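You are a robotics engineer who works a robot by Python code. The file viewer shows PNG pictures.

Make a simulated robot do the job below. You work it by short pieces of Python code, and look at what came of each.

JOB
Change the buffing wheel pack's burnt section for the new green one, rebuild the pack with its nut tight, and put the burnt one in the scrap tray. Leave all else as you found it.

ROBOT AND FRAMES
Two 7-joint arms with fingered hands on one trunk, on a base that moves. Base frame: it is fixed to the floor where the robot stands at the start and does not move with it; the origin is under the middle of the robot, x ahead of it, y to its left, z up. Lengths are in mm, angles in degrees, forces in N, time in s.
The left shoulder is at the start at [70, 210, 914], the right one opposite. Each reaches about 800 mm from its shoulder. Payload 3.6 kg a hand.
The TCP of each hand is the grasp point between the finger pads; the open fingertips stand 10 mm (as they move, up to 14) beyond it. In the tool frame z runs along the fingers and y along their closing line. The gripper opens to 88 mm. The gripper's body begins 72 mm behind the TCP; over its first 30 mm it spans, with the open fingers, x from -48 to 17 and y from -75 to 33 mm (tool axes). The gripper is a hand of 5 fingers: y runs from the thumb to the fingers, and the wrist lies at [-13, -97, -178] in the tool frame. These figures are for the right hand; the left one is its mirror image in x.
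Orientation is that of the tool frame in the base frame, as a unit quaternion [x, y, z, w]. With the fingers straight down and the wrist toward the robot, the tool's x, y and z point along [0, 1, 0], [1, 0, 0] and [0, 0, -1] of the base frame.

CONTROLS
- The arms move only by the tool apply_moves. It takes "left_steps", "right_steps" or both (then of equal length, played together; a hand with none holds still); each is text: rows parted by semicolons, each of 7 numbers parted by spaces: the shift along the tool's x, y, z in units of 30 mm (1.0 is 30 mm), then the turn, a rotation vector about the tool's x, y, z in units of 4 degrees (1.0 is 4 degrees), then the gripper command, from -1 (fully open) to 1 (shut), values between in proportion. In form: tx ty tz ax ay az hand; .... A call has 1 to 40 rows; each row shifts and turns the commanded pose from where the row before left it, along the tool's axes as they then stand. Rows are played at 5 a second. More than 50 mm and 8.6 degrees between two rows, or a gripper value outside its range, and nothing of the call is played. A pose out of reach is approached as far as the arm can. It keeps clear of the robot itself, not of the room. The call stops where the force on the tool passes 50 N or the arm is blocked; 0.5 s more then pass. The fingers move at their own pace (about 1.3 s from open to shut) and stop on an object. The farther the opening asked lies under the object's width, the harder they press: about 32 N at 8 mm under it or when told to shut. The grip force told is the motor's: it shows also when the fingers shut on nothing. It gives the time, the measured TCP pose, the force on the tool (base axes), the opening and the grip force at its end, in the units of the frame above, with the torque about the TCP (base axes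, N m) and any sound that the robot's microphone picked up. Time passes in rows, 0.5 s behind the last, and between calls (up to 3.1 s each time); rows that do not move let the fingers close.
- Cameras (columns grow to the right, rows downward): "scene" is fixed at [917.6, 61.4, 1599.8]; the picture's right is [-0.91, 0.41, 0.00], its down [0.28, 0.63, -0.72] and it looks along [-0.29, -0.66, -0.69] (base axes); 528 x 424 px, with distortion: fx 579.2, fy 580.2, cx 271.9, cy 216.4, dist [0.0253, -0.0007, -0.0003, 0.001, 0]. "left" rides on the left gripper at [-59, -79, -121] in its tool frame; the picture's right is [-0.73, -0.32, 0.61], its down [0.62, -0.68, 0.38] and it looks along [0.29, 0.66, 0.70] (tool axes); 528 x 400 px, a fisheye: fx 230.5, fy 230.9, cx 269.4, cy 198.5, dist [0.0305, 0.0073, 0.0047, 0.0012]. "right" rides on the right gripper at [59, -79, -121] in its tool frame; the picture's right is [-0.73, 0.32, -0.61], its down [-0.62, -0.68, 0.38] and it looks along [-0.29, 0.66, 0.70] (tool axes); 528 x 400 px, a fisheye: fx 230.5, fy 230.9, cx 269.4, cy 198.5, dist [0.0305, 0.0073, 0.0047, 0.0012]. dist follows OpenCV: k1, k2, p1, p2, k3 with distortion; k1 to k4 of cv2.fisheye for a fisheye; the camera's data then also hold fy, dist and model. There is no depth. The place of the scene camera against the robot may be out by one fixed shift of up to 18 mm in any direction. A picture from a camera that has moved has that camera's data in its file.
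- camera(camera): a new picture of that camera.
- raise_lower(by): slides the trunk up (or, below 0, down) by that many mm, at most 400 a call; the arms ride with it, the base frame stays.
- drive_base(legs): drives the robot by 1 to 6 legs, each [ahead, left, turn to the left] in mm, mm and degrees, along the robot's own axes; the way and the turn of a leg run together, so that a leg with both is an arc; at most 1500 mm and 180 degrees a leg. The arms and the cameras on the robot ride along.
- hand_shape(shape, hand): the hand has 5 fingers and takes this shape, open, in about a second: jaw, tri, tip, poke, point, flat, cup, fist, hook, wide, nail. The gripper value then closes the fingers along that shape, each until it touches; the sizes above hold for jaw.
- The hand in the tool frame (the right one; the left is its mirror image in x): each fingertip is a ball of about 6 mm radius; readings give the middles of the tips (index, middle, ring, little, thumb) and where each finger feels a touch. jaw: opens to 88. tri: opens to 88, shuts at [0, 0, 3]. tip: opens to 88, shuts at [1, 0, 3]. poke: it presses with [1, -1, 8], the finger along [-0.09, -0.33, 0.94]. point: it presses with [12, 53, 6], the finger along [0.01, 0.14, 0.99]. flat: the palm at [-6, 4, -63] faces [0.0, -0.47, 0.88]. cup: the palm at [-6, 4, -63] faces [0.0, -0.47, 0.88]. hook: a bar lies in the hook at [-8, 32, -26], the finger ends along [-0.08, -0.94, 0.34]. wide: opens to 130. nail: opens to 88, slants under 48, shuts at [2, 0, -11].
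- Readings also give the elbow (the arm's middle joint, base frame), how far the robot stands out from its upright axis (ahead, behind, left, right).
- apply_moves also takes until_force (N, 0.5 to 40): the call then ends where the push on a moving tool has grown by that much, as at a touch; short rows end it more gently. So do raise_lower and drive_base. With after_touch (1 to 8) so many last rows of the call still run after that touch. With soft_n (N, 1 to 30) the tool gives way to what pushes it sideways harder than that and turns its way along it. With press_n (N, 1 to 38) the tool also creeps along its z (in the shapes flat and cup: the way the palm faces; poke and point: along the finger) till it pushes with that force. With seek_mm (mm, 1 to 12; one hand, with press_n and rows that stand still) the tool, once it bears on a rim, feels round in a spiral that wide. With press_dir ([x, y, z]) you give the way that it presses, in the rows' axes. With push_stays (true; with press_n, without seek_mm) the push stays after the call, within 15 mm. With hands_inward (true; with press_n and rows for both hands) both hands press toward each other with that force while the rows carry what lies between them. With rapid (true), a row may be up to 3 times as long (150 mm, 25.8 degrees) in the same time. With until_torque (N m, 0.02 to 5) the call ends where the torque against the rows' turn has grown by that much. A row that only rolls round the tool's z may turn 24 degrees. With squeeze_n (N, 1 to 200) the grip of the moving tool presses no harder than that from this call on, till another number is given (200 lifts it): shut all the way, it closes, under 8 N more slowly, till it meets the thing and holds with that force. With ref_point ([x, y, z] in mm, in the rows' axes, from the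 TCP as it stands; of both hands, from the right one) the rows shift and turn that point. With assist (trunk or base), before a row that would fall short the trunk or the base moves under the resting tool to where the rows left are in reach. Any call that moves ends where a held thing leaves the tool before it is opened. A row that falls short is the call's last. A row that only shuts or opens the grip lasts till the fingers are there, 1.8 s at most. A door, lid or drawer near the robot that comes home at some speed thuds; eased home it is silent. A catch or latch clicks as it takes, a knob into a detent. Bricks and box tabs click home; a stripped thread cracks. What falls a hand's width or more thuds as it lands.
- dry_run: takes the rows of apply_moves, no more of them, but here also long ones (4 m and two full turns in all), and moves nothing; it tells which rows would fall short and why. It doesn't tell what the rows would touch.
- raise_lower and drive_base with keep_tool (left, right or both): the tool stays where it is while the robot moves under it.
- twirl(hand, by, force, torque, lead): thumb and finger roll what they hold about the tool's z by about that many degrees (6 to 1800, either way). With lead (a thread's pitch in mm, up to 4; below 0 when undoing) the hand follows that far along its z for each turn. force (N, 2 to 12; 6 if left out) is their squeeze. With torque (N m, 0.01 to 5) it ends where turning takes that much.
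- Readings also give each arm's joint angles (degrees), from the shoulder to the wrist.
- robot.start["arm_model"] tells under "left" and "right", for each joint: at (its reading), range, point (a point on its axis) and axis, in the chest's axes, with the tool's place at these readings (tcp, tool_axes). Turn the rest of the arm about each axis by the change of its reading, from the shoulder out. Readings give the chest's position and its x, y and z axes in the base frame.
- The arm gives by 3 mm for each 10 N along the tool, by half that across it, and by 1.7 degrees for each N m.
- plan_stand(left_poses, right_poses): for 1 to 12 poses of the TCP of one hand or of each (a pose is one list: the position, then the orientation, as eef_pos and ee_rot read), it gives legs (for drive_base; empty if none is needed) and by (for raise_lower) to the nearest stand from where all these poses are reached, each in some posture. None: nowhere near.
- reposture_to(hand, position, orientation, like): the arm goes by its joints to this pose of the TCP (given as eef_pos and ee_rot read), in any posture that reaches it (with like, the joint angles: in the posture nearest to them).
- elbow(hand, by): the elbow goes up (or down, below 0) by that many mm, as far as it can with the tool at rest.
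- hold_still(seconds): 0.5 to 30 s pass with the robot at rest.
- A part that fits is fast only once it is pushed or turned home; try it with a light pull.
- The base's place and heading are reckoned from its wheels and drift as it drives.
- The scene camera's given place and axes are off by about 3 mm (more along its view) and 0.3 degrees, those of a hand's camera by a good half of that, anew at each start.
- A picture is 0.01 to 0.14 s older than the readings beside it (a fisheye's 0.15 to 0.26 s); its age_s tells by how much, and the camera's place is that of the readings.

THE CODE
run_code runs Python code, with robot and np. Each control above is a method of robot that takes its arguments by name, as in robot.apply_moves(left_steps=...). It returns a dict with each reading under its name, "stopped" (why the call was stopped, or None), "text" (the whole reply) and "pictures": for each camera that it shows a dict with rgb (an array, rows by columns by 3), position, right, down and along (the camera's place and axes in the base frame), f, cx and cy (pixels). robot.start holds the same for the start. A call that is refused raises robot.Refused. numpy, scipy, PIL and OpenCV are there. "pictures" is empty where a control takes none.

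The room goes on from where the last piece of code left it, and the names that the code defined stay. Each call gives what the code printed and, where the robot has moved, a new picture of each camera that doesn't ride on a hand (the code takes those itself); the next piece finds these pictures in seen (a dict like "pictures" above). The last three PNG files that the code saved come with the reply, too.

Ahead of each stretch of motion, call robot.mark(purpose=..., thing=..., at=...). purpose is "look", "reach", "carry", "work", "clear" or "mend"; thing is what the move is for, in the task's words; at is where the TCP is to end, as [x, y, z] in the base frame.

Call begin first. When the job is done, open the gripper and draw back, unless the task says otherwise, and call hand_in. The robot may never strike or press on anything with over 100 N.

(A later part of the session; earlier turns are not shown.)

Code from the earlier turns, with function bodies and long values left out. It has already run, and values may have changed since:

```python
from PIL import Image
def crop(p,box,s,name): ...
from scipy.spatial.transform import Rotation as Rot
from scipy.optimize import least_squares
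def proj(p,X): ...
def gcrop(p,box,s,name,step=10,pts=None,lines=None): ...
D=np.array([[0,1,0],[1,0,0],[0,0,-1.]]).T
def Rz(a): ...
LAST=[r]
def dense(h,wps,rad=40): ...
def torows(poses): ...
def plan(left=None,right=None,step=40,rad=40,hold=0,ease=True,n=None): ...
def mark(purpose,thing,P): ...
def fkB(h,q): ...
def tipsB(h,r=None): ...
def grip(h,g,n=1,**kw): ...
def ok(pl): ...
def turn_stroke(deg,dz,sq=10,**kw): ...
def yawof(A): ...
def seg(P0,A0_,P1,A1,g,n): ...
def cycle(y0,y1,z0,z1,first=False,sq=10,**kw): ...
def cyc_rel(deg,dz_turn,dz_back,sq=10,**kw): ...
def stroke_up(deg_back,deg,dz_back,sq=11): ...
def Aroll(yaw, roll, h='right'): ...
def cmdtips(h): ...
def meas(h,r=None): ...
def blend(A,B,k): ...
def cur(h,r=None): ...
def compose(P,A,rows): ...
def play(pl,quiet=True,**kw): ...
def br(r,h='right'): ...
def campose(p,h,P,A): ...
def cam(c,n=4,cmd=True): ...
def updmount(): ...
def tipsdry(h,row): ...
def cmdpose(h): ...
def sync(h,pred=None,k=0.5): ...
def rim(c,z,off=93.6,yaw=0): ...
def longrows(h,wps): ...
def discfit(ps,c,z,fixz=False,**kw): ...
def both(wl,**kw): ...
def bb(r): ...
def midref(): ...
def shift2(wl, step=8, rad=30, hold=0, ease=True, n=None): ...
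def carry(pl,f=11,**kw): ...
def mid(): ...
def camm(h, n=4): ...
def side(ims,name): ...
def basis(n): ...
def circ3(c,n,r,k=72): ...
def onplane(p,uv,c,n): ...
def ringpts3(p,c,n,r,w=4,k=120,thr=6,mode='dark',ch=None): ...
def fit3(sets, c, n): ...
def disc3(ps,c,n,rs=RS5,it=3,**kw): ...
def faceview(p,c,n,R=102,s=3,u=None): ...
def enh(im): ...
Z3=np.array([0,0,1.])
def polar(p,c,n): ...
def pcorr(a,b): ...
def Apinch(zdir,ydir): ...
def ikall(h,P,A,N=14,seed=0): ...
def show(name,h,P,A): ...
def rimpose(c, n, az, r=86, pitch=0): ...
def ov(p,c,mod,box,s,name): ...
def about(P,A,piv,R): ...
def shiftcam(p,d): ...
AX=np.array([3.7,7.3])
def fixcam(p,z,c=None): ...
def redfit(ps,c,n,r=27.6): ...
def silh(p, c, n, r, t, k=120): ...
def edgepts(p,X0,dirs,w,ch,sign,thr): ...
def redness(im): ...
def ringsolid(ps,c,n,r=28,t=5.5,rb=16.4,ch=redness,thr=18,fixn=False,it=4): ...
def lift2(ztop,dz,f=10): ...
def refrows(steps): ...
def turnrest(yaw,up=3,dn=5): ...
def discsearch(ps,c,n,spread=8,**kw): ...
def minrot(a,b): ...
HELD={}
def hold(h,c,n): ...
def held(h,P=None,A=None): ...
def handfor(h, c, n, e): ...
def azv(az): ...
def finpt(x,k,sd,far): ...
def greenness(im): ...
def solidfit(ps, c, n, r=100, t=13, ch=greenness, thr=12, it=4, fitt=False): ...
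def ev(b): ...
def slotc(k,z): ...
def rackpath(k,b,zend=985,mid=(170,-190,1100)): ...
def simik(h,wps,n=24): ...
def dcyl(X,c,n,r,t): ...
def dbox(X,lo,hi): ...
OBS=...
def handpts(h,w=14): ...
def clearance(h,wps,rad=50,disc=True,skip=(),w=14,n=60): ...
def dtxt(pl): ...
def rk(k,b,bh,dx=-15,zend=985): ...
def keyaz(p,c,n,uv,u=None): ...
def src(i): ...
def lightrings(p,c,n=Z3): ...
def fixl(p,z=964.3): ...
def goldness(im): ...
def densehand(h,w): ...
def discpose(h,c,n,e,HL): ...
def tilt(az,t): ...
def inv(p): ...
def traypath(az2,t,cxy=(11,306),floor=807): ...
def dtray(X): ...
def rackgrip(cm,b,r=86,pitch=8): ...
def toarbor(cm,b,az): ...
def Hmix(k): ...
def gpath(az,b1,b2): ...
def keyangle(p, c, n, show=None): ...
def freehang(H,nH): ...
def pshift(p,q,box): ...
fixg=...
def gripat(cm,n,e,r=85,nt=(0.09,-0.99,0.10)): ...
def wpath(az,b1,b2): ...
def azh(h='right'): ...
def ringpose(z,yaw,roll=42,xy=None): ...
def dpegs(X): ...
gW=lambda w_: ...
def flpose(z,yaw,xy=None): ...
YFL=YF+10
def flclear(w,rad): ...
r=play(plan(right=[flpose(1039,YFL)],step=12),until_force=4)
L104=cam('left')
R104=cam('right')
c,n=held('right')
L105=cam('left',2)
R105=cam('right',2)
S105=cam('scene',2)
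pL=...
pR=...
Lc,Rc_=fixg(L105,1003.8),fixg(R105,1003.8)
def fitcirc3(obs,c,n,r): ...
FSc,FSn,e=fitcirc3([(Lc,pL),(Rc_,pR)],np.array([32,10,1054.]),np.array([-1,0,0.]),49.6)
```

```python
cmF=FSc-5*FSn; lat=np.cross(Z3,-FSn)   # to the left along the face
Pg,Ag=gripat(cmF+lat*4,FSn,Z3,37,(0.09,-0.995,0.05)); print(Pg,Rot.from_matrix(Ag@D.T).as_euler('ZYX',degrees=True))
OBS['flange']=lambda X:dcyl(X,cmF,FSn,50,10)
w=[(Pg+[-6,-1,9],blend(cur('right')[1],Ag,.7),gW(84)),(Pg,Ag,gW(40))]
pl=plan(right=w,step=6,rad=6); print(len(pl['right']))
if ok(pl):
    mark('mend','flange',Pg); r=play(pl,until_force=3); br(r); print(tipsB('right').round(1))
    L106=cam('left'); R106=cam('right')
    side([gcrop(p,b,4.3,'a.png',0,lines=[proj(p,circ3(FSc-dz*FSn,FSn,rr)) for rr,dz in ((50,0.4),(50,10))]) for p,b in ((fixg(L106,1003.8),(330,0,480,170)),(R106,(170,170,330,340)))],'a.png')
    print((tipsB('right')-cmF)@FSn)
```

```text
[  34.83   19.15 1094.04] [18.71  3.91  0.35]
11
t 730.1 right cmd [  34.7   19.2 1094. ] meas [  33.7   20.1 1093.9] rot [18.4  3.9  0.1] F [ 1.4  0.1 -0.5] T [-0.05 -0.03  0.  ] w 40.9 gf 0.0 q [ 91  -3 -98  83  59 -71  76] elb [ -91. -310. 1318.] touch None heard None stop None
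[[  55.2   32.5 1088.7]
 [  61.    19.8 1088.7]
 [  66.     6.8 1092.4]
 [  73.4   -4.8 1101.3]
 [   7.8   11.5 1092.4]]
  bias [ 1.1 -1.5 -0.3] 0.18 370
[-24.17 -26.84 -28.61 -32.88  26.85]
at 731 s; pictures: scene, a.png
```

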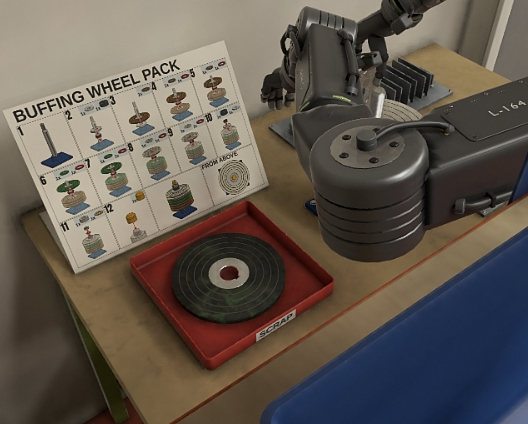

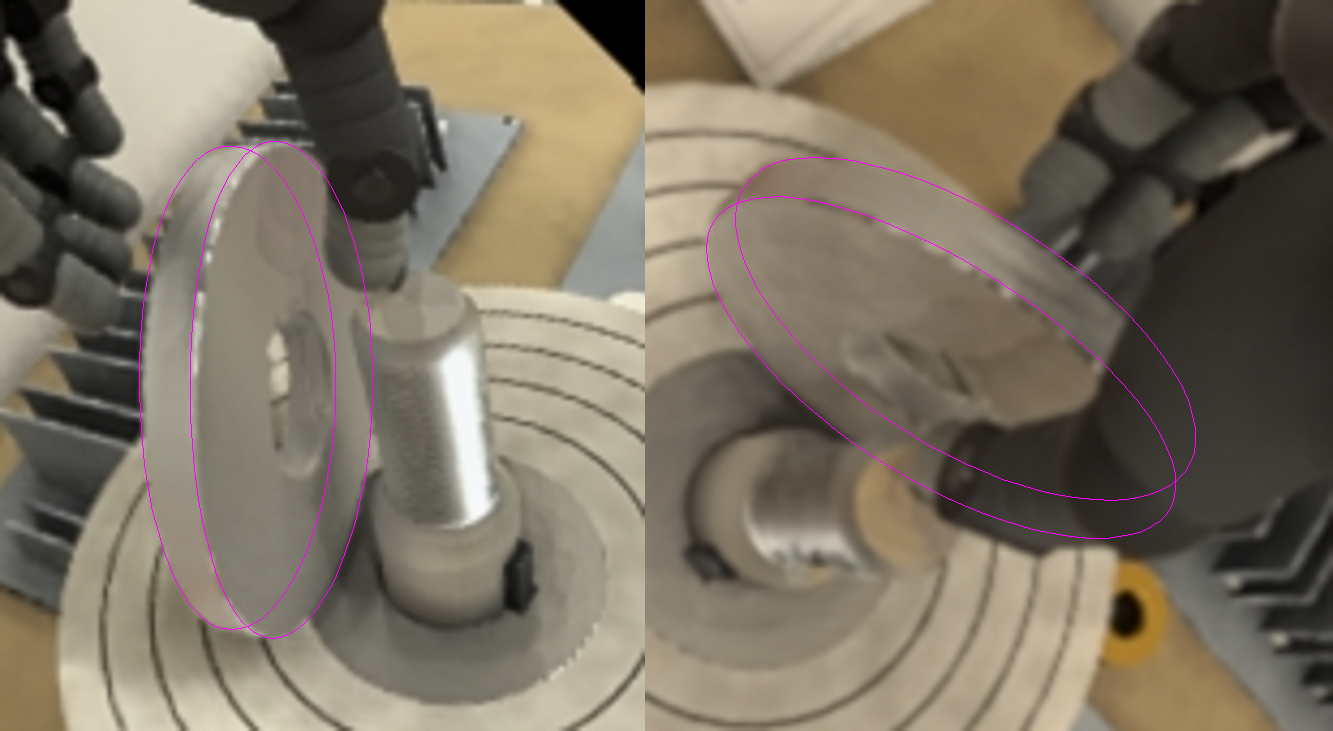

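```python
r=grip('right',1,squeeze_n=26); br(r); print(r['right_fingertips'])
P,A=cur('right'); mark('mend','flange',[*AX,1045])
r=play(plan(right=[(P+[4,0,16],A)],step=5,hold=1)); br(r); print(r['right_fingertips'])
L107=cam('left'); R107=cam('right'); Lc=fixg(L107,1003.8); d_=np.array([4,0,16])
side([gcrop(p,b,4.3,'a.png',10,lines=[proj(p,circ3(FSc+d_-dz*FSn,FSn,rr)) for rr,dz in ((50,0.4),(50,10))]) for p,b in ((Lc,(330,0,480,170)),(R107,(170,170,330,340)))],'a.png')
```

```text
t 735.3 right cmd [  34.7   19.2 1093.7] meas [  34.7   19.3 1094.3] rot [18.3  3.7  0.3] F [ 0.1  0.1 -0. ] T [ 0.06 -0.03  0.02] w 0.5 gf 26.0 q [ 91  -3 -98  84  59 -71  76] elb [ -91. -310. 1318.] touch [[5.6, 5.6, 4.3], [-8.3, 1.8, 3.2], [-22.8, -0.3, 0.3], None, [2.0, -5.8, 1.7]] heard None stop None
[[5.0, 7.9, 4.1], [-10.0, 5.9, 3.3], [-24.1, 2.6, -0.3], [-36.1, 2.0, -10.2], [2.1, -9.8, 2.5]]
t 737.0 right cmd [  38.6   19.2 1109.7] meas [  37.2   17.8 1108.9] rot [18.4  3.9  0.1] F [-0.  -0.1 -1.5] T [0.01 0.01 0.02] w 0.1 gf 26.6 q [ 92  -2 -97  83  61 -72  74] elb [ -93. -308. 1327.] touch [[6.1, 5.5, 4.3], [-8.7, 1.5, 3.2], [-23.0, -1.7, 0.2], None, [0.6, -6.1, 1.6]] heard None stop None
[[5.0, 7.9, 4.1], [-10.0, 5.9, 3.3], [-24.1, 2.6, -0.3], [-36.1, 2.0, -10.2], [0.7, -8.9, 3.0]]
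  bias [ 0.6 -1.5 -0.4] 0.17 375
at 738 s; pictures: scene, a.png
```

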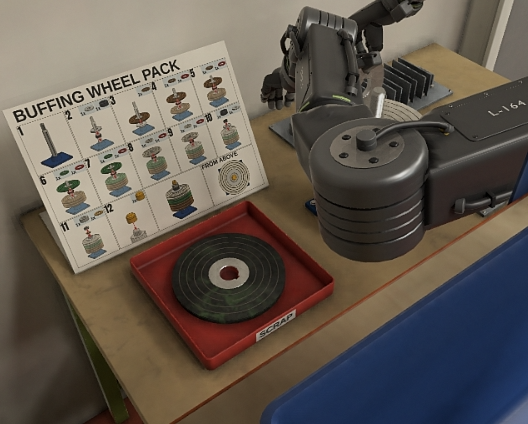

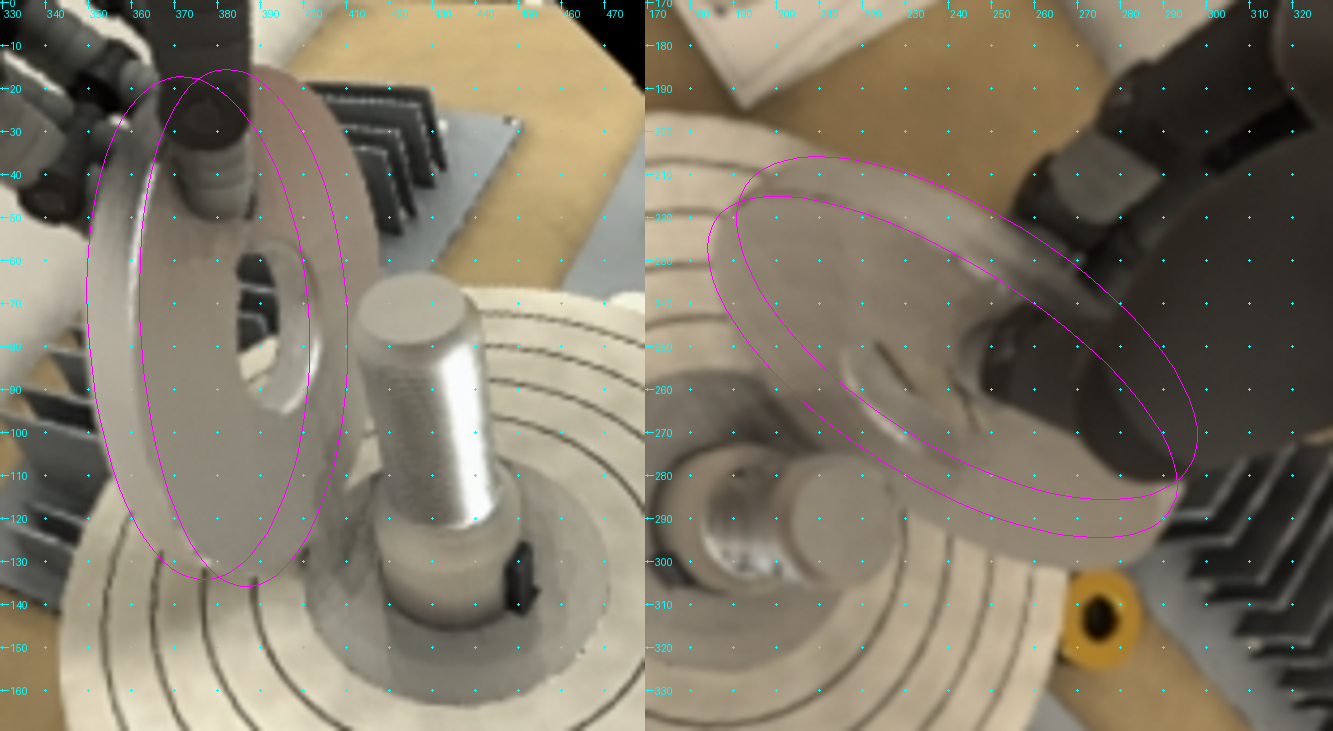

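```python
pL=np.array([(135,280),(140,215),(156,160),(270,68),(320,100),(355,165),(378,260),(350,470),(325,535),(290,573),(250,583),(205,560),(165,490),(142,390)])/4.3+[330,0]-.5
pR=(np.array([(708,245),(725,208),(780,194),(860,205),(985,278),(1165,515),(1140,560),(1085,570),(1000,553),(925,520),(760,365),(722,300)])-[645,0])/4.3+[170,170]-.5
Rc_=fixg(R107,1003.8)
c,n,e=fitcirc3([(Lc,pL),(Rc_,pR)],FSc+d_,FSn,49.6); print(c,n,e); H0=hold('right',c,n); print(H0)
Image.fromarray(faceview(Lc,c,n,R=32,s=10,u=Z3)).save('b.png')
nH=H0[1]+[0,0,0.07]; nH/=np.linalg.norm(nH); Rd=minrot(H0[1],nH); H1=Hmix(1); HELD['right']=H1
P,A=cur('right')
def flclear(w,rad):
    f,L=dense('right',w,rad); m=[]
    for s_ in np.linspace(0,L,60):
        P,A,_=f(s_); c,n=held('right',P,A); X=np.vstack([circ3(c-dz*n,n,rr,36) for rr in (50,35,20) for dz in (0,10)]); m.append([OBS[k](X).min() for k in ('pack','arbor')])
    return np.min(m,0).round()
OBS.pop('flange',None)
for az in (245,255,265):
    Pe,Ae=handfor('right',[*AX,1104],Z3,azv(az)); Am=blend(A,Ae,.5); Pm=np.array([25,0,1150])-Am@H1[0]
    w=[(P+[8,0,50],A),(Pm,Am),(Pe+[0,0,14],Ae),(Pe,Ae)]
    w2=w+[handfor('right',[*AX,1044],tilt(az,15)@Z3,azv(az))]
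    oo=simik('right',w2,24); print(az,dtxt(plan(right=w2,step=30,rad=20))[:150],oo[-1],min(x[2] for x in oo),flclear(w,25),clearance('right',w2,rad=25,disc=False))
```

```text
bias [-1.2  1.5 -0.4] 0.17 392
[  30.97   11.78 1070.83] [-0.99 -0.14  0.05] 0.6526994409796975
(array([-4.83, -6.94, 39.36]), array([ 0.19, -0.98,  0.02]))
245 every row is in reach (array([  3, -13, -32, 115,   1, -81, 147]), 3, 0, array([-354., -268., 1025.])) 0 [16. -0.] {('hand', 'arbor'): (14, np.float64(1.0)), ('hand', 'pack'): (-4, np.float64(1.0))}
255 every row is in reach (array([ 14,  -1, -36, 113,  19, -81, 150]), 0, 0, array([-299., -330., 1027.])) 0 [16. -0.] {('hand', 'arbor'): (14, np.float64(1.0)), ('hand', 'pack'): (-4, np.float64(1.0))}
265 every row is in reach (array([ 26,  10, -43, 109,  37, -74, 151]), 0, 7, array([-243., -387., 1053.])) 7 [16.  0.] {('hand', 'arbor'): (14, np.float64(1.0)), ('hand', 'pack'): (-4, np.float64(1.0))}
at 741 s; pictures: scene, b.png
```

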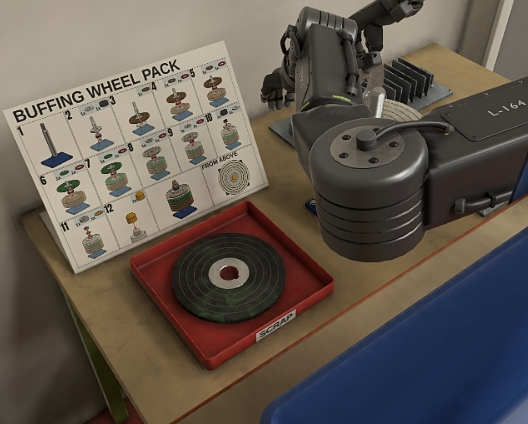

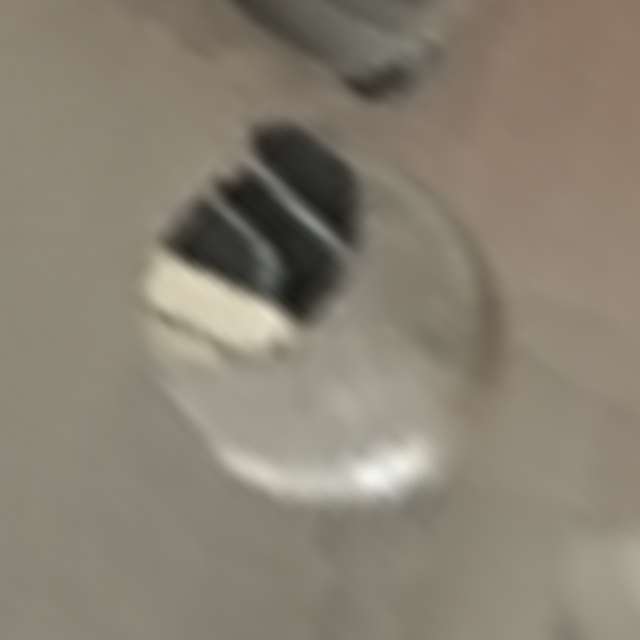

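```python
az=264
Pe,Ae=handfor('right',[*AX,1104],Z3,azv(az)); Am=blend(A,Ae,.5); Pm=np.array([25,-10,1150])-Am@H1[0]
w=[(P+[10,0,80],A),(Pm,Am),(Pe+[0,0,16],Ae),(Pe,Ae)]
fc=flclear(w,20); print(fc,clearance('right',w,rad=20,disc=False))
f,L=dense('right',w,20); print([np.round(held('right',*f(s_)[:2])[0]) for s_ in np.linspace(0,L,8)])
pl=plan(right=w,step=24,rad=20)
if ok(pl) and fc[1]>=3:
    r=play(pl); br(r); print(r['right_fingertips'])
    L108=cam('left'); R108=cam('right'); c,n=held('right'); Lc=fixg(L108,1003.8)
    side([gcrop(Lc,(340,0,528,170),4,'a.png',10,lines=[proj(Lc,circ3(c,n,rr)) for rr in (49.7,16.4)]),gcrop(R108,(150,160,330,340),3.8,'a.png',10,lines=[proj(R108,circ3(c,n,rr)) for rr in (49.7,16.4)])],'a.png')
```

```text
[16. 15.] {('hand', 'arbor'): (21, np.float64(1.0)), ('hand', 'pack'): (34, np.float64(1.0))}
[array([  34.,   12., 1070.]), array([  40.,   10., 1149.]), array([  31.,    3., 1146.]), array([  26.,   -4., 1147.]), array([  22.,   -8., 1148.]), array([  13.,    1., 1139.]), array([   7.,    6., 1129.]), array([   4.,    7., 1104.])]
t 751.3 right cmd [  -0.5  -32.  1097.2] meas [  -1.5  -34.3 1096.3] rot [ 10.7  78.3 116.1] F [-0.  -0.2 -2.7] T [-0.07  0.03  0.02] w 0.4 gf 26.2 q [ 39  25 -59 113  47 -49 169] elb [-205. -462. 1103.] touch [[4.7, 4.4, 3.1], [-8.1, 1.5, 3.0], [-22.9, -0.8, 0.6], None, [0.3, -7.1, 2.4]] heard None stop None
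[[3.6, 7.0, 4.1], [-8.2, 6.0, 2.0], [-22.9, 3.4, -0.7], [-36.1, 2.0, -10.2], [-0.6, -9.4, 2.3]]
  bias [ 0.6 -1.4 -0.3] 0.17 357
at 752 s; pictures: scene, a.png
```

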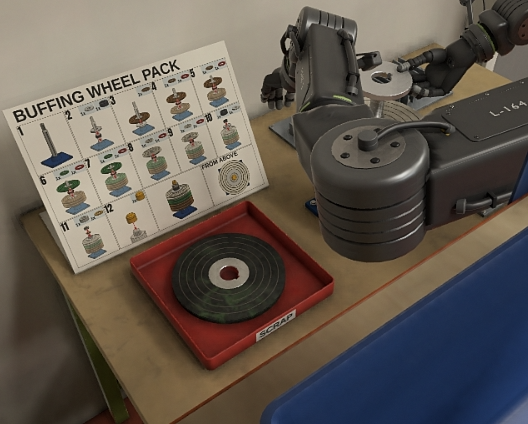

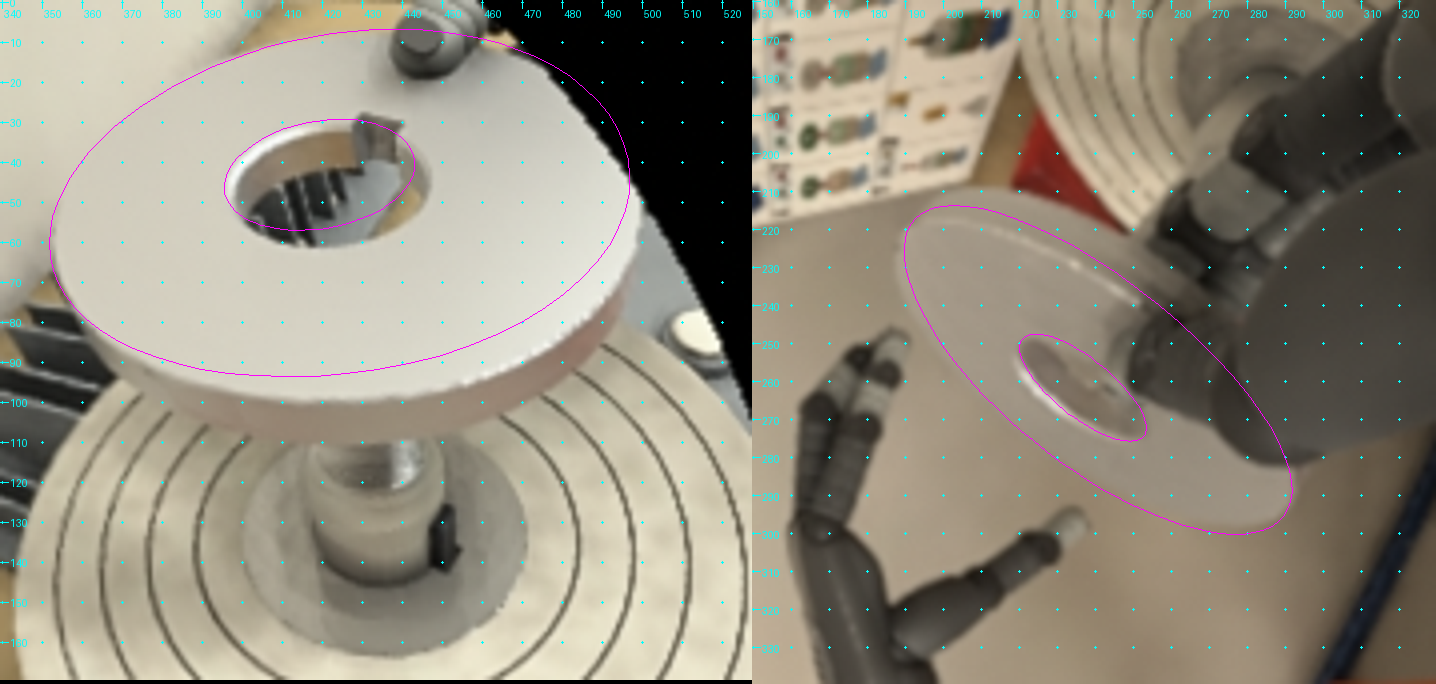

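```python
pL=np.array([(52,240),(70,300),(130,355),(220,390),(320,402),(430,393),(530,355),(600,295),(640,225),(70,175),(130,110),(220,60),(320,35)])/4+[340,0]-.5
c,n,e=fitcirc3([(Lc,pL)],*held('right'),49.6); print(c,n,e); print(hold('right',c,n))
Image.fromarray(faceview(Lc,c,n,R=32,s=10)).save('b.png')
az=azh(); nn=tilt(az,14)@Z3
w=[handfor('right',[*AX,1097],Z3,azv(az)),handfor('right',[*AX,1078],tilt(az,3)@Z3,azv(az)),handfor('right',[AX[0],AX[1]+1,1051],nn,azv(az))]
print(az,w[-1][0],clearance('right',w,rad=5,disc=False,w=18))
pl=plan(right=w,step=8,rad=5)
if ok(pl):
    r=play(pl,until_force=4); br(r); print(r['right_fingertips'])
    L109=cam('left'); R109=cam('right'); c,n=held('right'); Lc=fixg(L109,1003.8)
    side([gcrop(Lc,(340,20,528,190),4,'a.png',10,lines=[proj(Lc,circ3(c,n,rr)) for rr in (49.7,16.4)]),gcrop(R109,(150,130,350,340),3.2,'a.png',0,lines=[proj(R109,circ3(c,n,rr)) for rr in (49.7,16.4)])],'a.png')
```

```text
[   1.49    8.65 1103.19] [-0.06  0.02  1.  ] 0.23984953321933342
(array([-7.8 , -3.93, 40.26]), array([ 0.12, -0.99,  0.09]))
267.14390313610454 [   1.65  -32.72 1054.28] {('hand', 'arbor'): (13, np.float64(0.95)), ('hand', 'pack'): (2, np.float64(1.0))}
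t 757.4 right cmd [   1.4  -32.7 1054.3] meas [   0.5  -33.9 1054.3] rot [-55.   77.2  48.9] F [ 0.3  0.2 -1.4] T [-0.09  0.    0.03] w 0.0 gf 26.1 q [ 32  16 -50 109  43 -69 161] elb [-217. -415. 1074.] touch [[4.8, 4.0, 4.6], [-9.4, 2.9, 3.1], [-23.3, 0.1, 0.9], None, [0.0, -6.8, 2.3]] heard None stop None
[[5.2, 6.7, 3.7], [-10.4, 5.7, 2.9], [-22.9, 3.4, -0.7], [-36.1, 2.0, -10.2], [1.1, -9.9, 2.7]]
  bias [ 0.6 -1.6 -0.3] 0.17 307
at 758 s; pictures: scene, b.png, a.png
```

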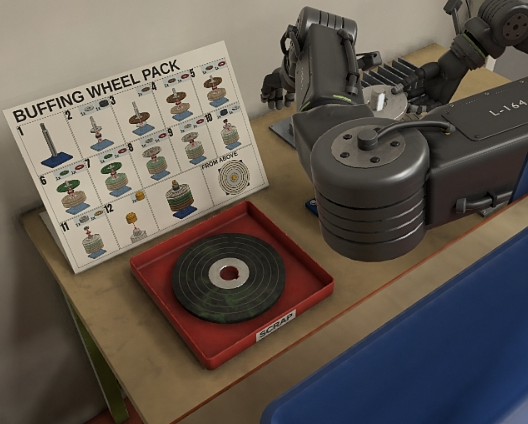

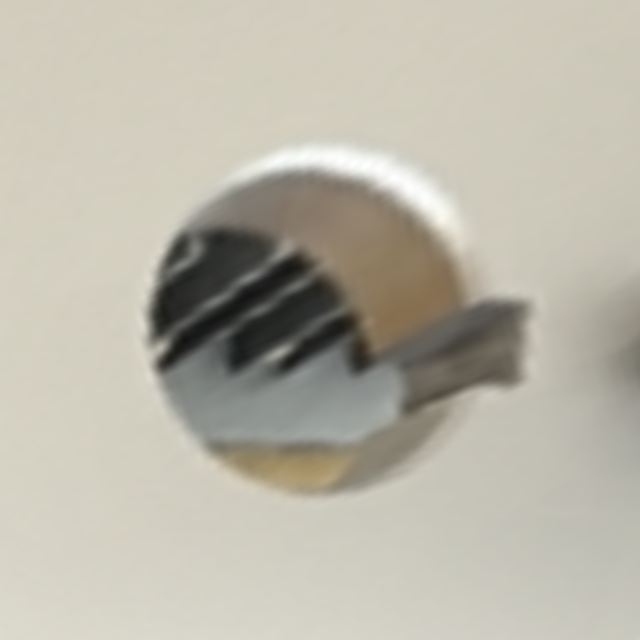

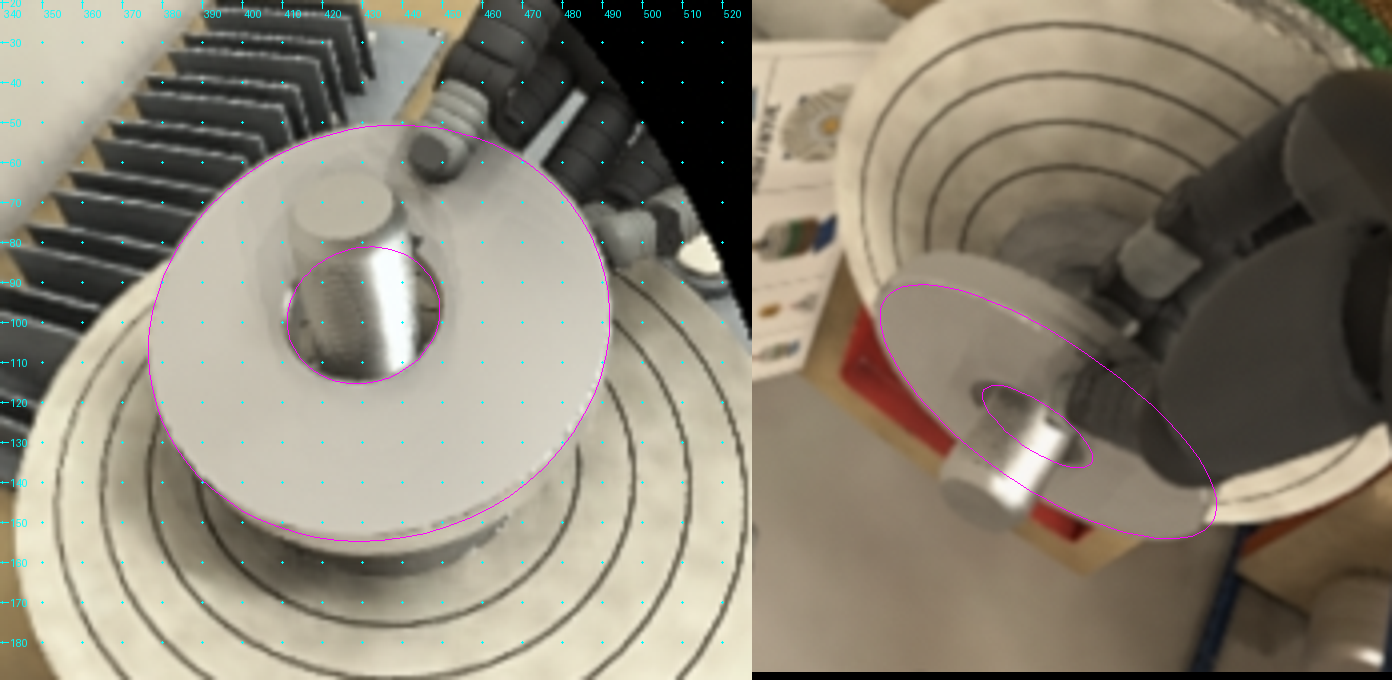

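```python
P,A=cur('right'); e=azv(az)
mark('mend','flange',P+e*45+[0,0,8])
g=gW(15)
rows=[[0]*6+[g]]+torows([(P,A,g),(P+e*9+[0,0,1],A,g),(P+e*22+[0,0,2],A,g),(P+e*45+[0,0,8],A,g)])
if ok({'right':rows}):
    r=play({'right':rows}); br(r)
    L110=cam('left'); R110=cam('right'); Lc=fixg(L110,1003.8)
    side([gcrop(Lc,(350,45,510,190),4.6,'a.png',10,lines=[proj(Lc,circ3([*AX,1029.5],Z3,rr)) for rr in (49.7,)]),crop(R110,(130,130,350,340),3.2,'a.png')],'a.png')
    Image.fromarray(faceview(Lc,np.array([*AX,1029.5]),Z3,R=55,s=6)).save('b.png')
```

```text
t 760.2 right cmd [  -1.1  -77.8 1062.4] meas [  -1.   -79.  1061.7] rot [-54.5  77.3  49.2] F [0.7 0.  0.6] T [ 0.02 -0.01  0.  ] w 16.9 gf 0.1 q [ 31  23 -46 114  48 -70 158] elb [-228. -454. 1078.] touch None heard None stop None
  bias [ 0.6 -1.6 -0.2] 0.18 316
at 761 s; pictures: scene, a.png, b.png
```

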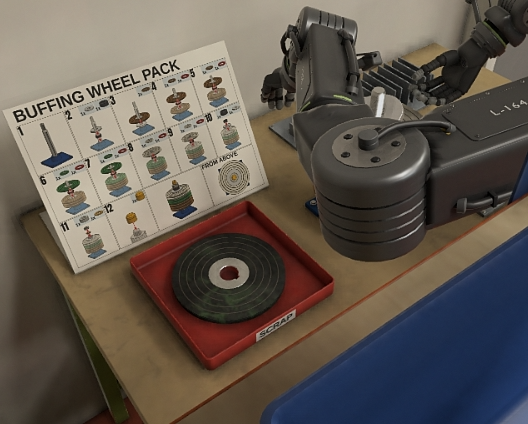

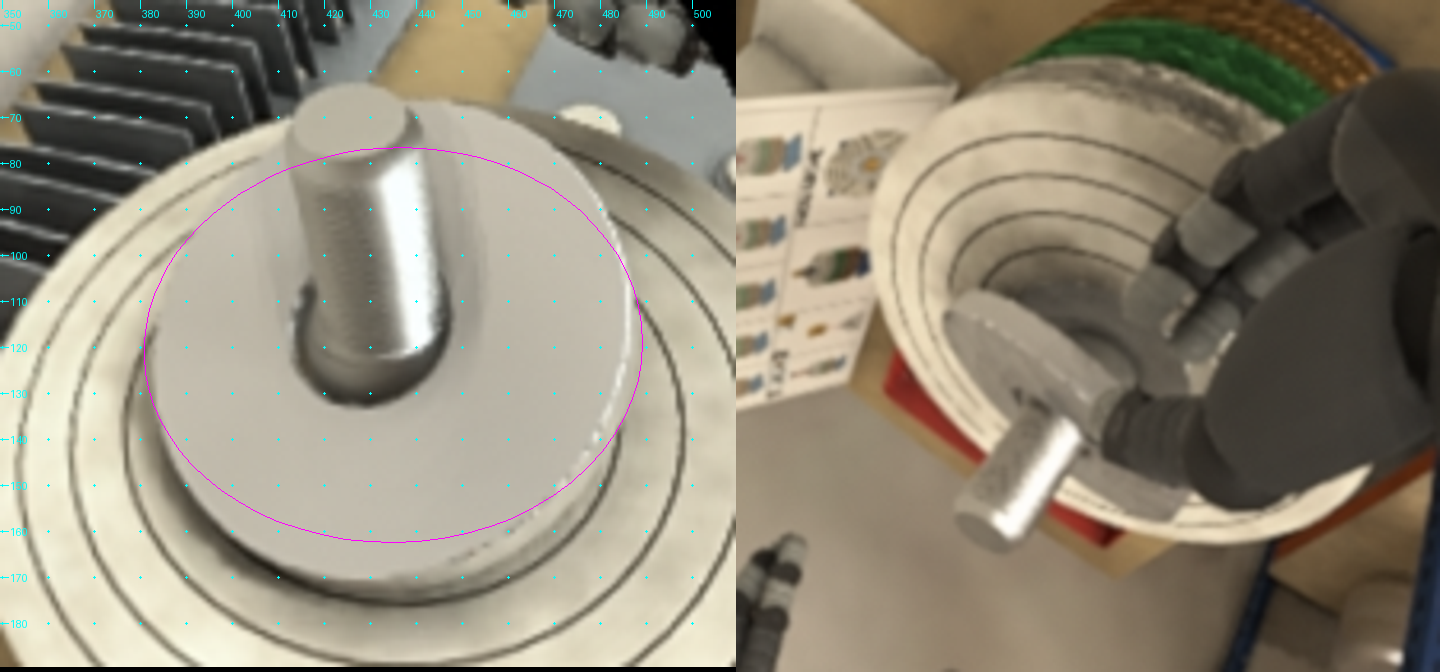

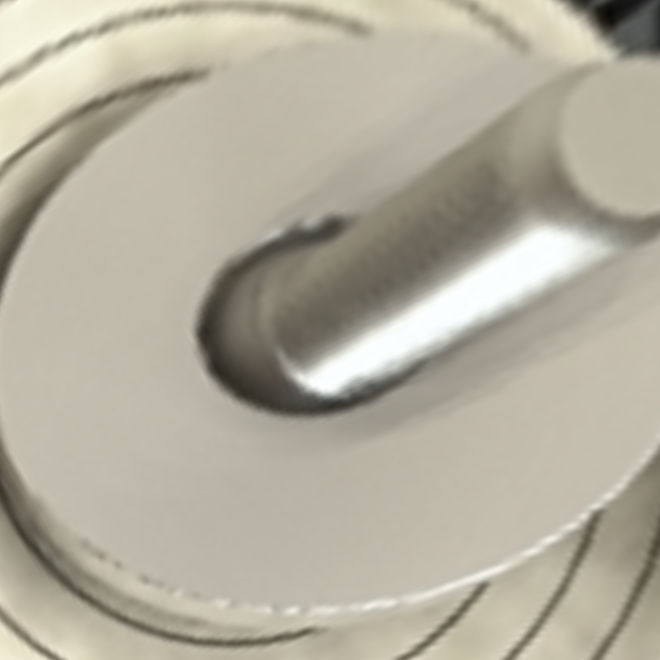

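```python
pL=np.array([(148,360),(160,430),(200,500),(270,555),(360,580),(450,565),(530,520),(590,450),(622,370),(630,290),(615,215),(580,155),(520,112),(450,100),(290,135),(230,190),(175,270)])/4.6+[350,45]-.5
c,n,e=fitcirc3([(Lc,pL)],np.array([4,9,1030.]),np.array([0,0.3,1]),49.6); print(c,n,e,np.degrees(np.arccos(n[2])))
Rc_=fixg(R110,1003.8)
side([gcrop(Lc,(350,45,510,190),4.6,'a.png',0,lines=[proj(Lc,circ3(c,n,rr)) for rr in (49.7,16.4)]),gcrop(Rc_,(170,190,310,320),5,'a.png',0,lines=[proj(Rc_,circ3(c-dz*n,n,rr)) for rr,dz in ((49.7,0),(50,10))])],'a.png')
FCc,FCn=c,n
```

```text
[   3.29   12.94 1035.13] [0.15 0.34 0.93] 0.5866347045994418 21.95916118849997
  bias [1.7 1.  0.1] 0.33 233
at 761 s; pictures: a.png
```

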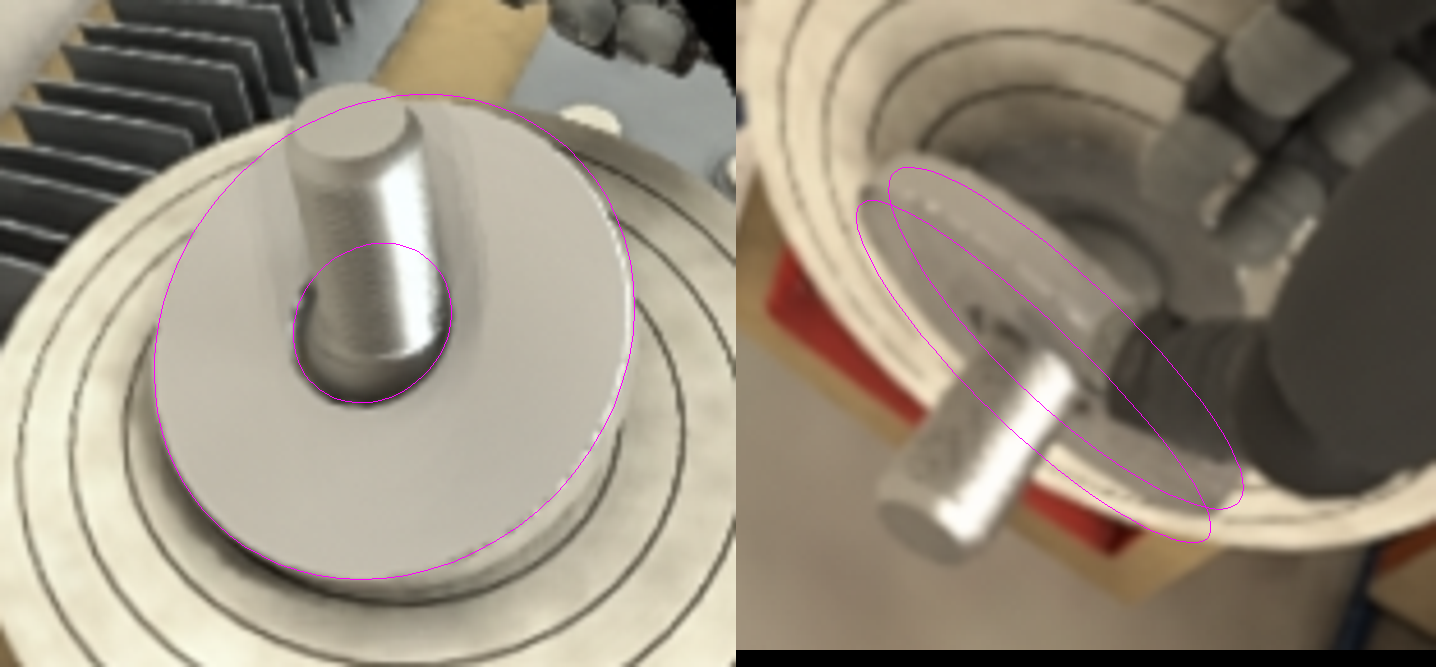

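```python
YT=94; AT=Rz(YT)@D
def over(z,yaw): A=Rz(yaw)@D; return np.array([*AX,z])-A@[-4,0,0],A
P,A=cur('right')
w=[(P+[0,0,45],blend(A,AT,.25),gW(30)),(np.array([0,-25,1120.]),blend(A,AT,.75),gW(62)),(*over(1098,YT),gW(62)),(*over(1066,YT),gW(62))]
print(clearance('right',w,rad=20,disc=False,w=62)); oo=simik('right',w+[over(1026,YT),over(1027,50),over(1027,10)],24); print(oo[-1],min(x[2] for x in oo))
pl=plan(right=w,step=30,rad=20)
if ok(pl):
    mark('mend','flange',over(1039,YT)[0]); r=play(pl); br(r); print(r['right_fingertips'])
    r=play(plan(right=[over(1038,YT)],step=3.5,ease=False),until_force=4); br(r)
    L111=cam('left'); R111=cam('right'); Lc=fixg(L111,1003.8)
    side([gcrop(Lc,(350,45,510,190),4.6,'a.png',10,lines=[proj(Lc,circ3([*AX,1029.5],Z3,rr)) for rr in (49.7,)]),gcrop(R111,(160,150,360,350),3.3,'a.png',0,lines=[proj(R111,circ3([*AX,1029.5],Z3,49.7))])],'a.png')
```

```text
{('hand', 'arbor'): (22, np.float64(0.78)), ('hand', 'pack'): (8, np.float64(0.0))}
(array([170, -23, 147, 144,  49, -23, 172]), 904, 0, array([-323., -245., 1598.])) 0
DRY: right hand would fall short: row 5, 6, 7, 8, 9, 10, 11, 12, 13, 14, 15, 16, 17, 18, 19, 20, 21, 22, 23, 24, 25, 26, 27, 28, 29, 30, 31, 32, 33 (row 5: joint 6, 7 at its end (1 is at the shoulder); short by 5.0 mm and 4.0 degrees; another posture of the arm reaches the last pose; with assist the robot looks for a place from which the rows are in reach)
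at 763 s; pictures: scene
```

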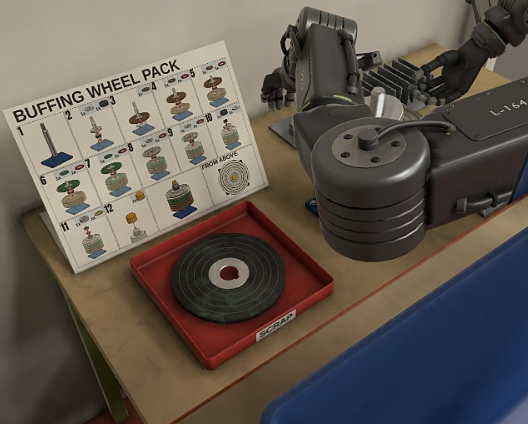

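```python
P,A=cur('right'); best=None
for ym,rm in ((45,35),(30,40),(15,40),(15,25)):
    Am=Aroll(ym,rm)
    w=[(P+[0,-5,40],blend(A,Am,.35),gW(30)),(np.array([2,-45,1120.]),Am,gW(62)),(*over(1100,YT-8),gW(62)),(*over(1066,YT),gW(62))]
    t_=dtxt(plan(right=w+[over(1026,YT),over(1027,50),over(1027,10)],step=48,rad=10,ease=False)); oo=simik('right',w,24); print(ym,rm,t_[:150],oo[-1],min(x[2] for x in oo),clearance('right',w,rad=20,disc=False,w=62))
    if 'every row' in t_ and best is None: best=w
```

```text
45 35 every row is in reach (array([ 77,   7, -86,  79,  93, -56, -26]), 0, 25, array([ -95., -358., 1252.])) 10 {('hand', 'arbor'): (26, np.float64(0.86)), ('hand', 'pack'): (8, np.float64(0.0))}
30 40 every row is in reach (array([ 77,   7, -86,  79,  93, -56, -26]), 0, 25, array([ -95., -358., 1252.])) 10 {('hand', 'arbor'): (27, np.float64(0.85)), ('hand', 'pack'): (8, np.float64(0.0))}
15 40 every row is in reach (array([ 77,   7, -86,  79,  93, -55, -26]), 0, 26, array([ -95., -358., 1253.])) 10 {('hand', 'arbor'): (27, np.float64(0.98)), ('hand', 'pack'): (8, np.float64(0.0))}
15 25 every row is in reach (array([ 78,   7, -87,  79,  93, -55, -26]), 0, 26, array([ -94., -358., 1254.])) 10 {('hand', 'arbor'): (26, np.float64(0.85)), ('hand', 'pack'): (8, np.float64(0.0))}
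at 767 s; pictures: scene
```

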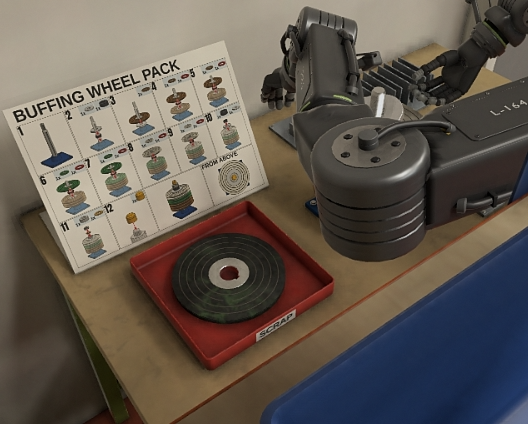

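```python
pl=plan(right=best,step=36,rad=20)
if ok(pl):
    mark('mend','flange',over(1039,YT)[0]); r=play(pl); br(r); print(r['right_fingertips'])
    r=play(plan(right=[over(1038,YT)],step=3.5,ease=False),until_force=4); br(r)
    L111=cam('left'); R111=cam('right'); Lc=fixg(L111,1003.8)
    side([gcrop(Lc,(350,45,510,190),4.6,'a.png',10,lines=[proj(Lc,circ3([*AX,1029.5],Z3,rr)) for rr in (49.7,)]),gcrop(R111,(160,150,360,350),3.3,'a.png',0,lines=[proj(R111,circ3([*AX,1029.5],Z3,49.7))])],'a.png')
```

```text
t 775.8 right cmd [  -0.3    7.1 1066. ] meas [  -1.2    6.3 1067.6] rot [93.9 -0.   0.2] F [ 0.5 -0.  -1.1] T [ 0.01 -0.    0.  ] w 59.5 gf 0.1 q [ 67   5 -72  80  80 -66 -26] elb [-109. -351. 1208.] touch None heard None stop None
[[5.2, 36.7, 3.1], [-8.8, 37.7, 2.3], [-23.3, 36.6, 0.2], [-36.0, 38.7, -10.4], [-0.1, -37.3, 2.1]]
t 778.3 right cmd [  -0.4    7.  1038. ] meas [  -0.3    5.4 1039.9] rot [93.9 -0.1  0.2] F [0.6 0.3 2.6] T [0.03 0.   0.  ] w 64.3 gf 2.9 q [ 65   5 -73  78  79 -64 -28] elb [-114. -356. 1194.] touch [[8.2, 39.4, 8.5], None, None, None, [3.0, -42.3, 9.5]] heard None stop None
  bias [ 0.9 -1.5 -0.6] 0.17 297
at 779 s; pictures: scene, a.png
```

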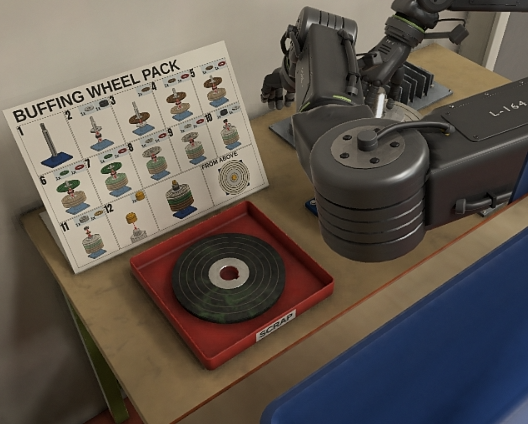

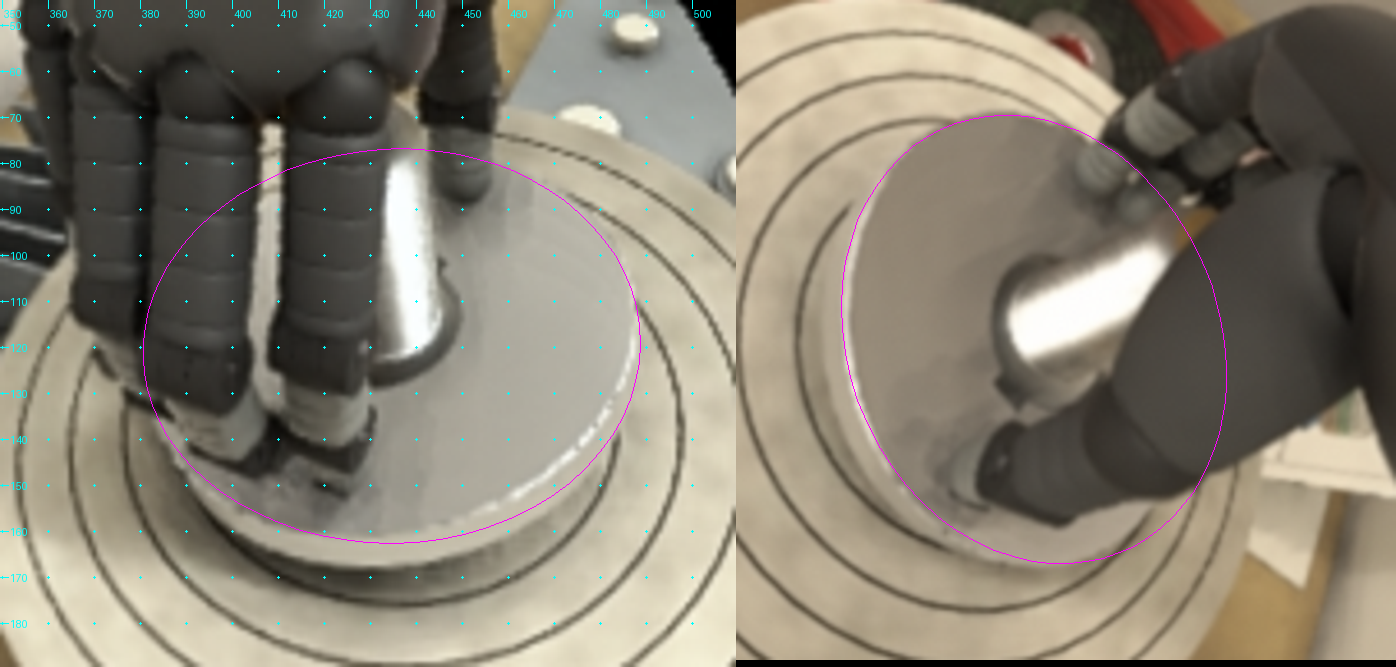

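```python
cF=np.array([AX[0]+0.7,AX[1],1029.5]); nF=np.array([0.07,0,1.])
Rc_=fixg(R111,1003.8); f1=Image.fromarray(faceview(Rc_,cF,nF,R=32,s=8))
P,A=cur('right'); ax3=np.array([*AX,P[2]])
mark('mend','flange',over(1038,10)[0])
w=[about(P,A,ax3,Rz(-a_)) for a_ in (10,20,30)]
r=play(plan(right=w,step=25,rad=5)); br(r)
R112=cam('right'); L112=cam('left'); Rc_=fixg(R112,1003.8); Lc=fixg(L112,1003.8)
side([f1,Image.fromarray(faceview(Rc_,cF,nF,R=32,s=8))],'a.png'); gcrop(Lc,(350,45,510,190),4.6,'b.png',10,lines=[proj(Lc,circ3([*AX,1029.5],Z3,rr)) for rr in (49.7,)])
```

```text
bias [-1.6 -1.2 -2. ] 0.17 320
t 781.1 right cmd [   0.1    9.  1038. ] meas [   1.1    9.3 1039.9] rot [64.1  0.1  0.1] F [0.3 0.  1.8] T [-0.01 -0.02 -0.02] w 60.8 gf 0.7 q [ 63   8 -76  90  54 -63  16] elb [-119. -365. 1187.] touch [[8.2, 38.6, 9.2], None, None, None, [1.8, -40.7, 9.0]] heard None stop None
  bias [-2.   0.3 -1.9] 0.17 317
  bias [ 0.7 -1.5 -0.5] 0.18 301
at 781 s; pictures: scene, a.png, b.png
```

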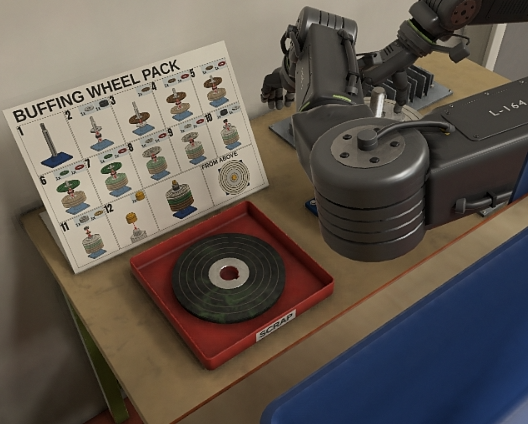

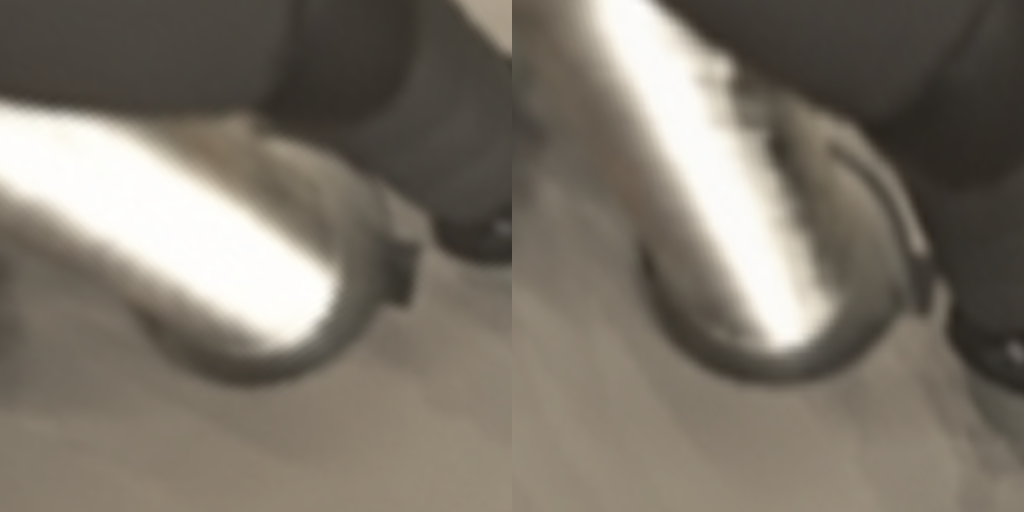

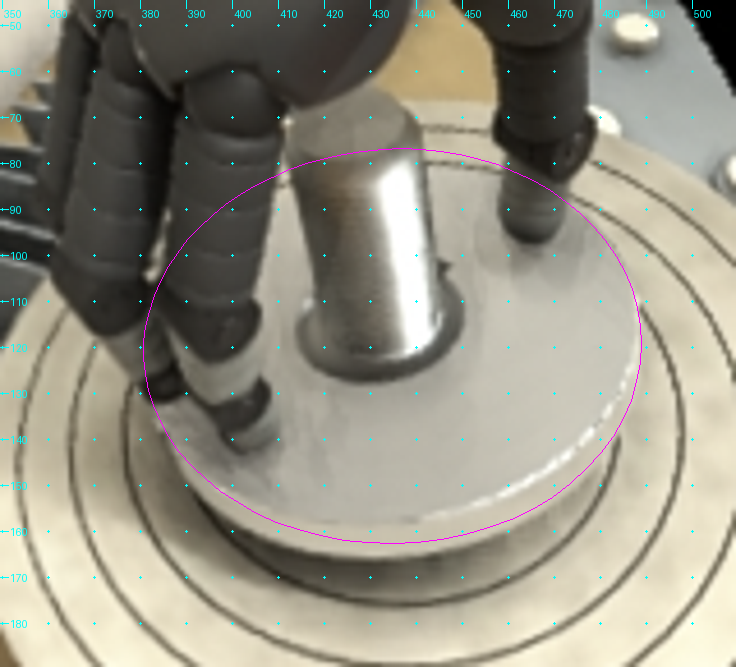

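```python
YT=90
w=[(*over(1044,66),gW(62)),(*over(1046,78),gW(100)),(*over(1040,YT),gW(120))]
r=play(plan(right=w,step=22,rad=4,hold=2)); br(r); print(r['right_fingertips'])
R113=cam('right'); L113=cam('left'); Rc_=fixg(R113,1003.8); Lc=fixg(L113,1003.8)
side([gcrop(Lc,(350,45,510,190),4.6,'a.png',10,lines=[proj(Lc,circ3([*AX,1029.5],Z3,rr)) for rr in (49.7,)]),gcrop(Rc_,(170,160,330,340),3.8,'a.png',10,lines=[proj(Rc_,circ3([*AX,1029.5],Z3,49.7))])],'a.png')
```

```text
t 786.1 right cmd [  -0.2    7.5 1039.9] meas [  -0.7    6.9 1039.7] rot [89.9  0.1  0.1] F [-0.1  0.1  0.4] T [-0.03  0.01 -0.02] w 120.3 gf 0.1 q [ 65   6 -74  81  76 -63 -22] elb [-117. -354. 1194.] touch None heard None stop None
[[5.0, 65.3, -7.9], [-9.8, 65.6, -6.9], [-23.2, 65.9, -10.4], [-36.5, 61.3, -27.7], [0.1, -66.3, -7.9]]
  bias [-1.  -1.4 -0.5] 0.17 302
  bias [ 0.7 -1.5 -0.6] 0.18 257
at 787 s; pictures: scene, a.png
```

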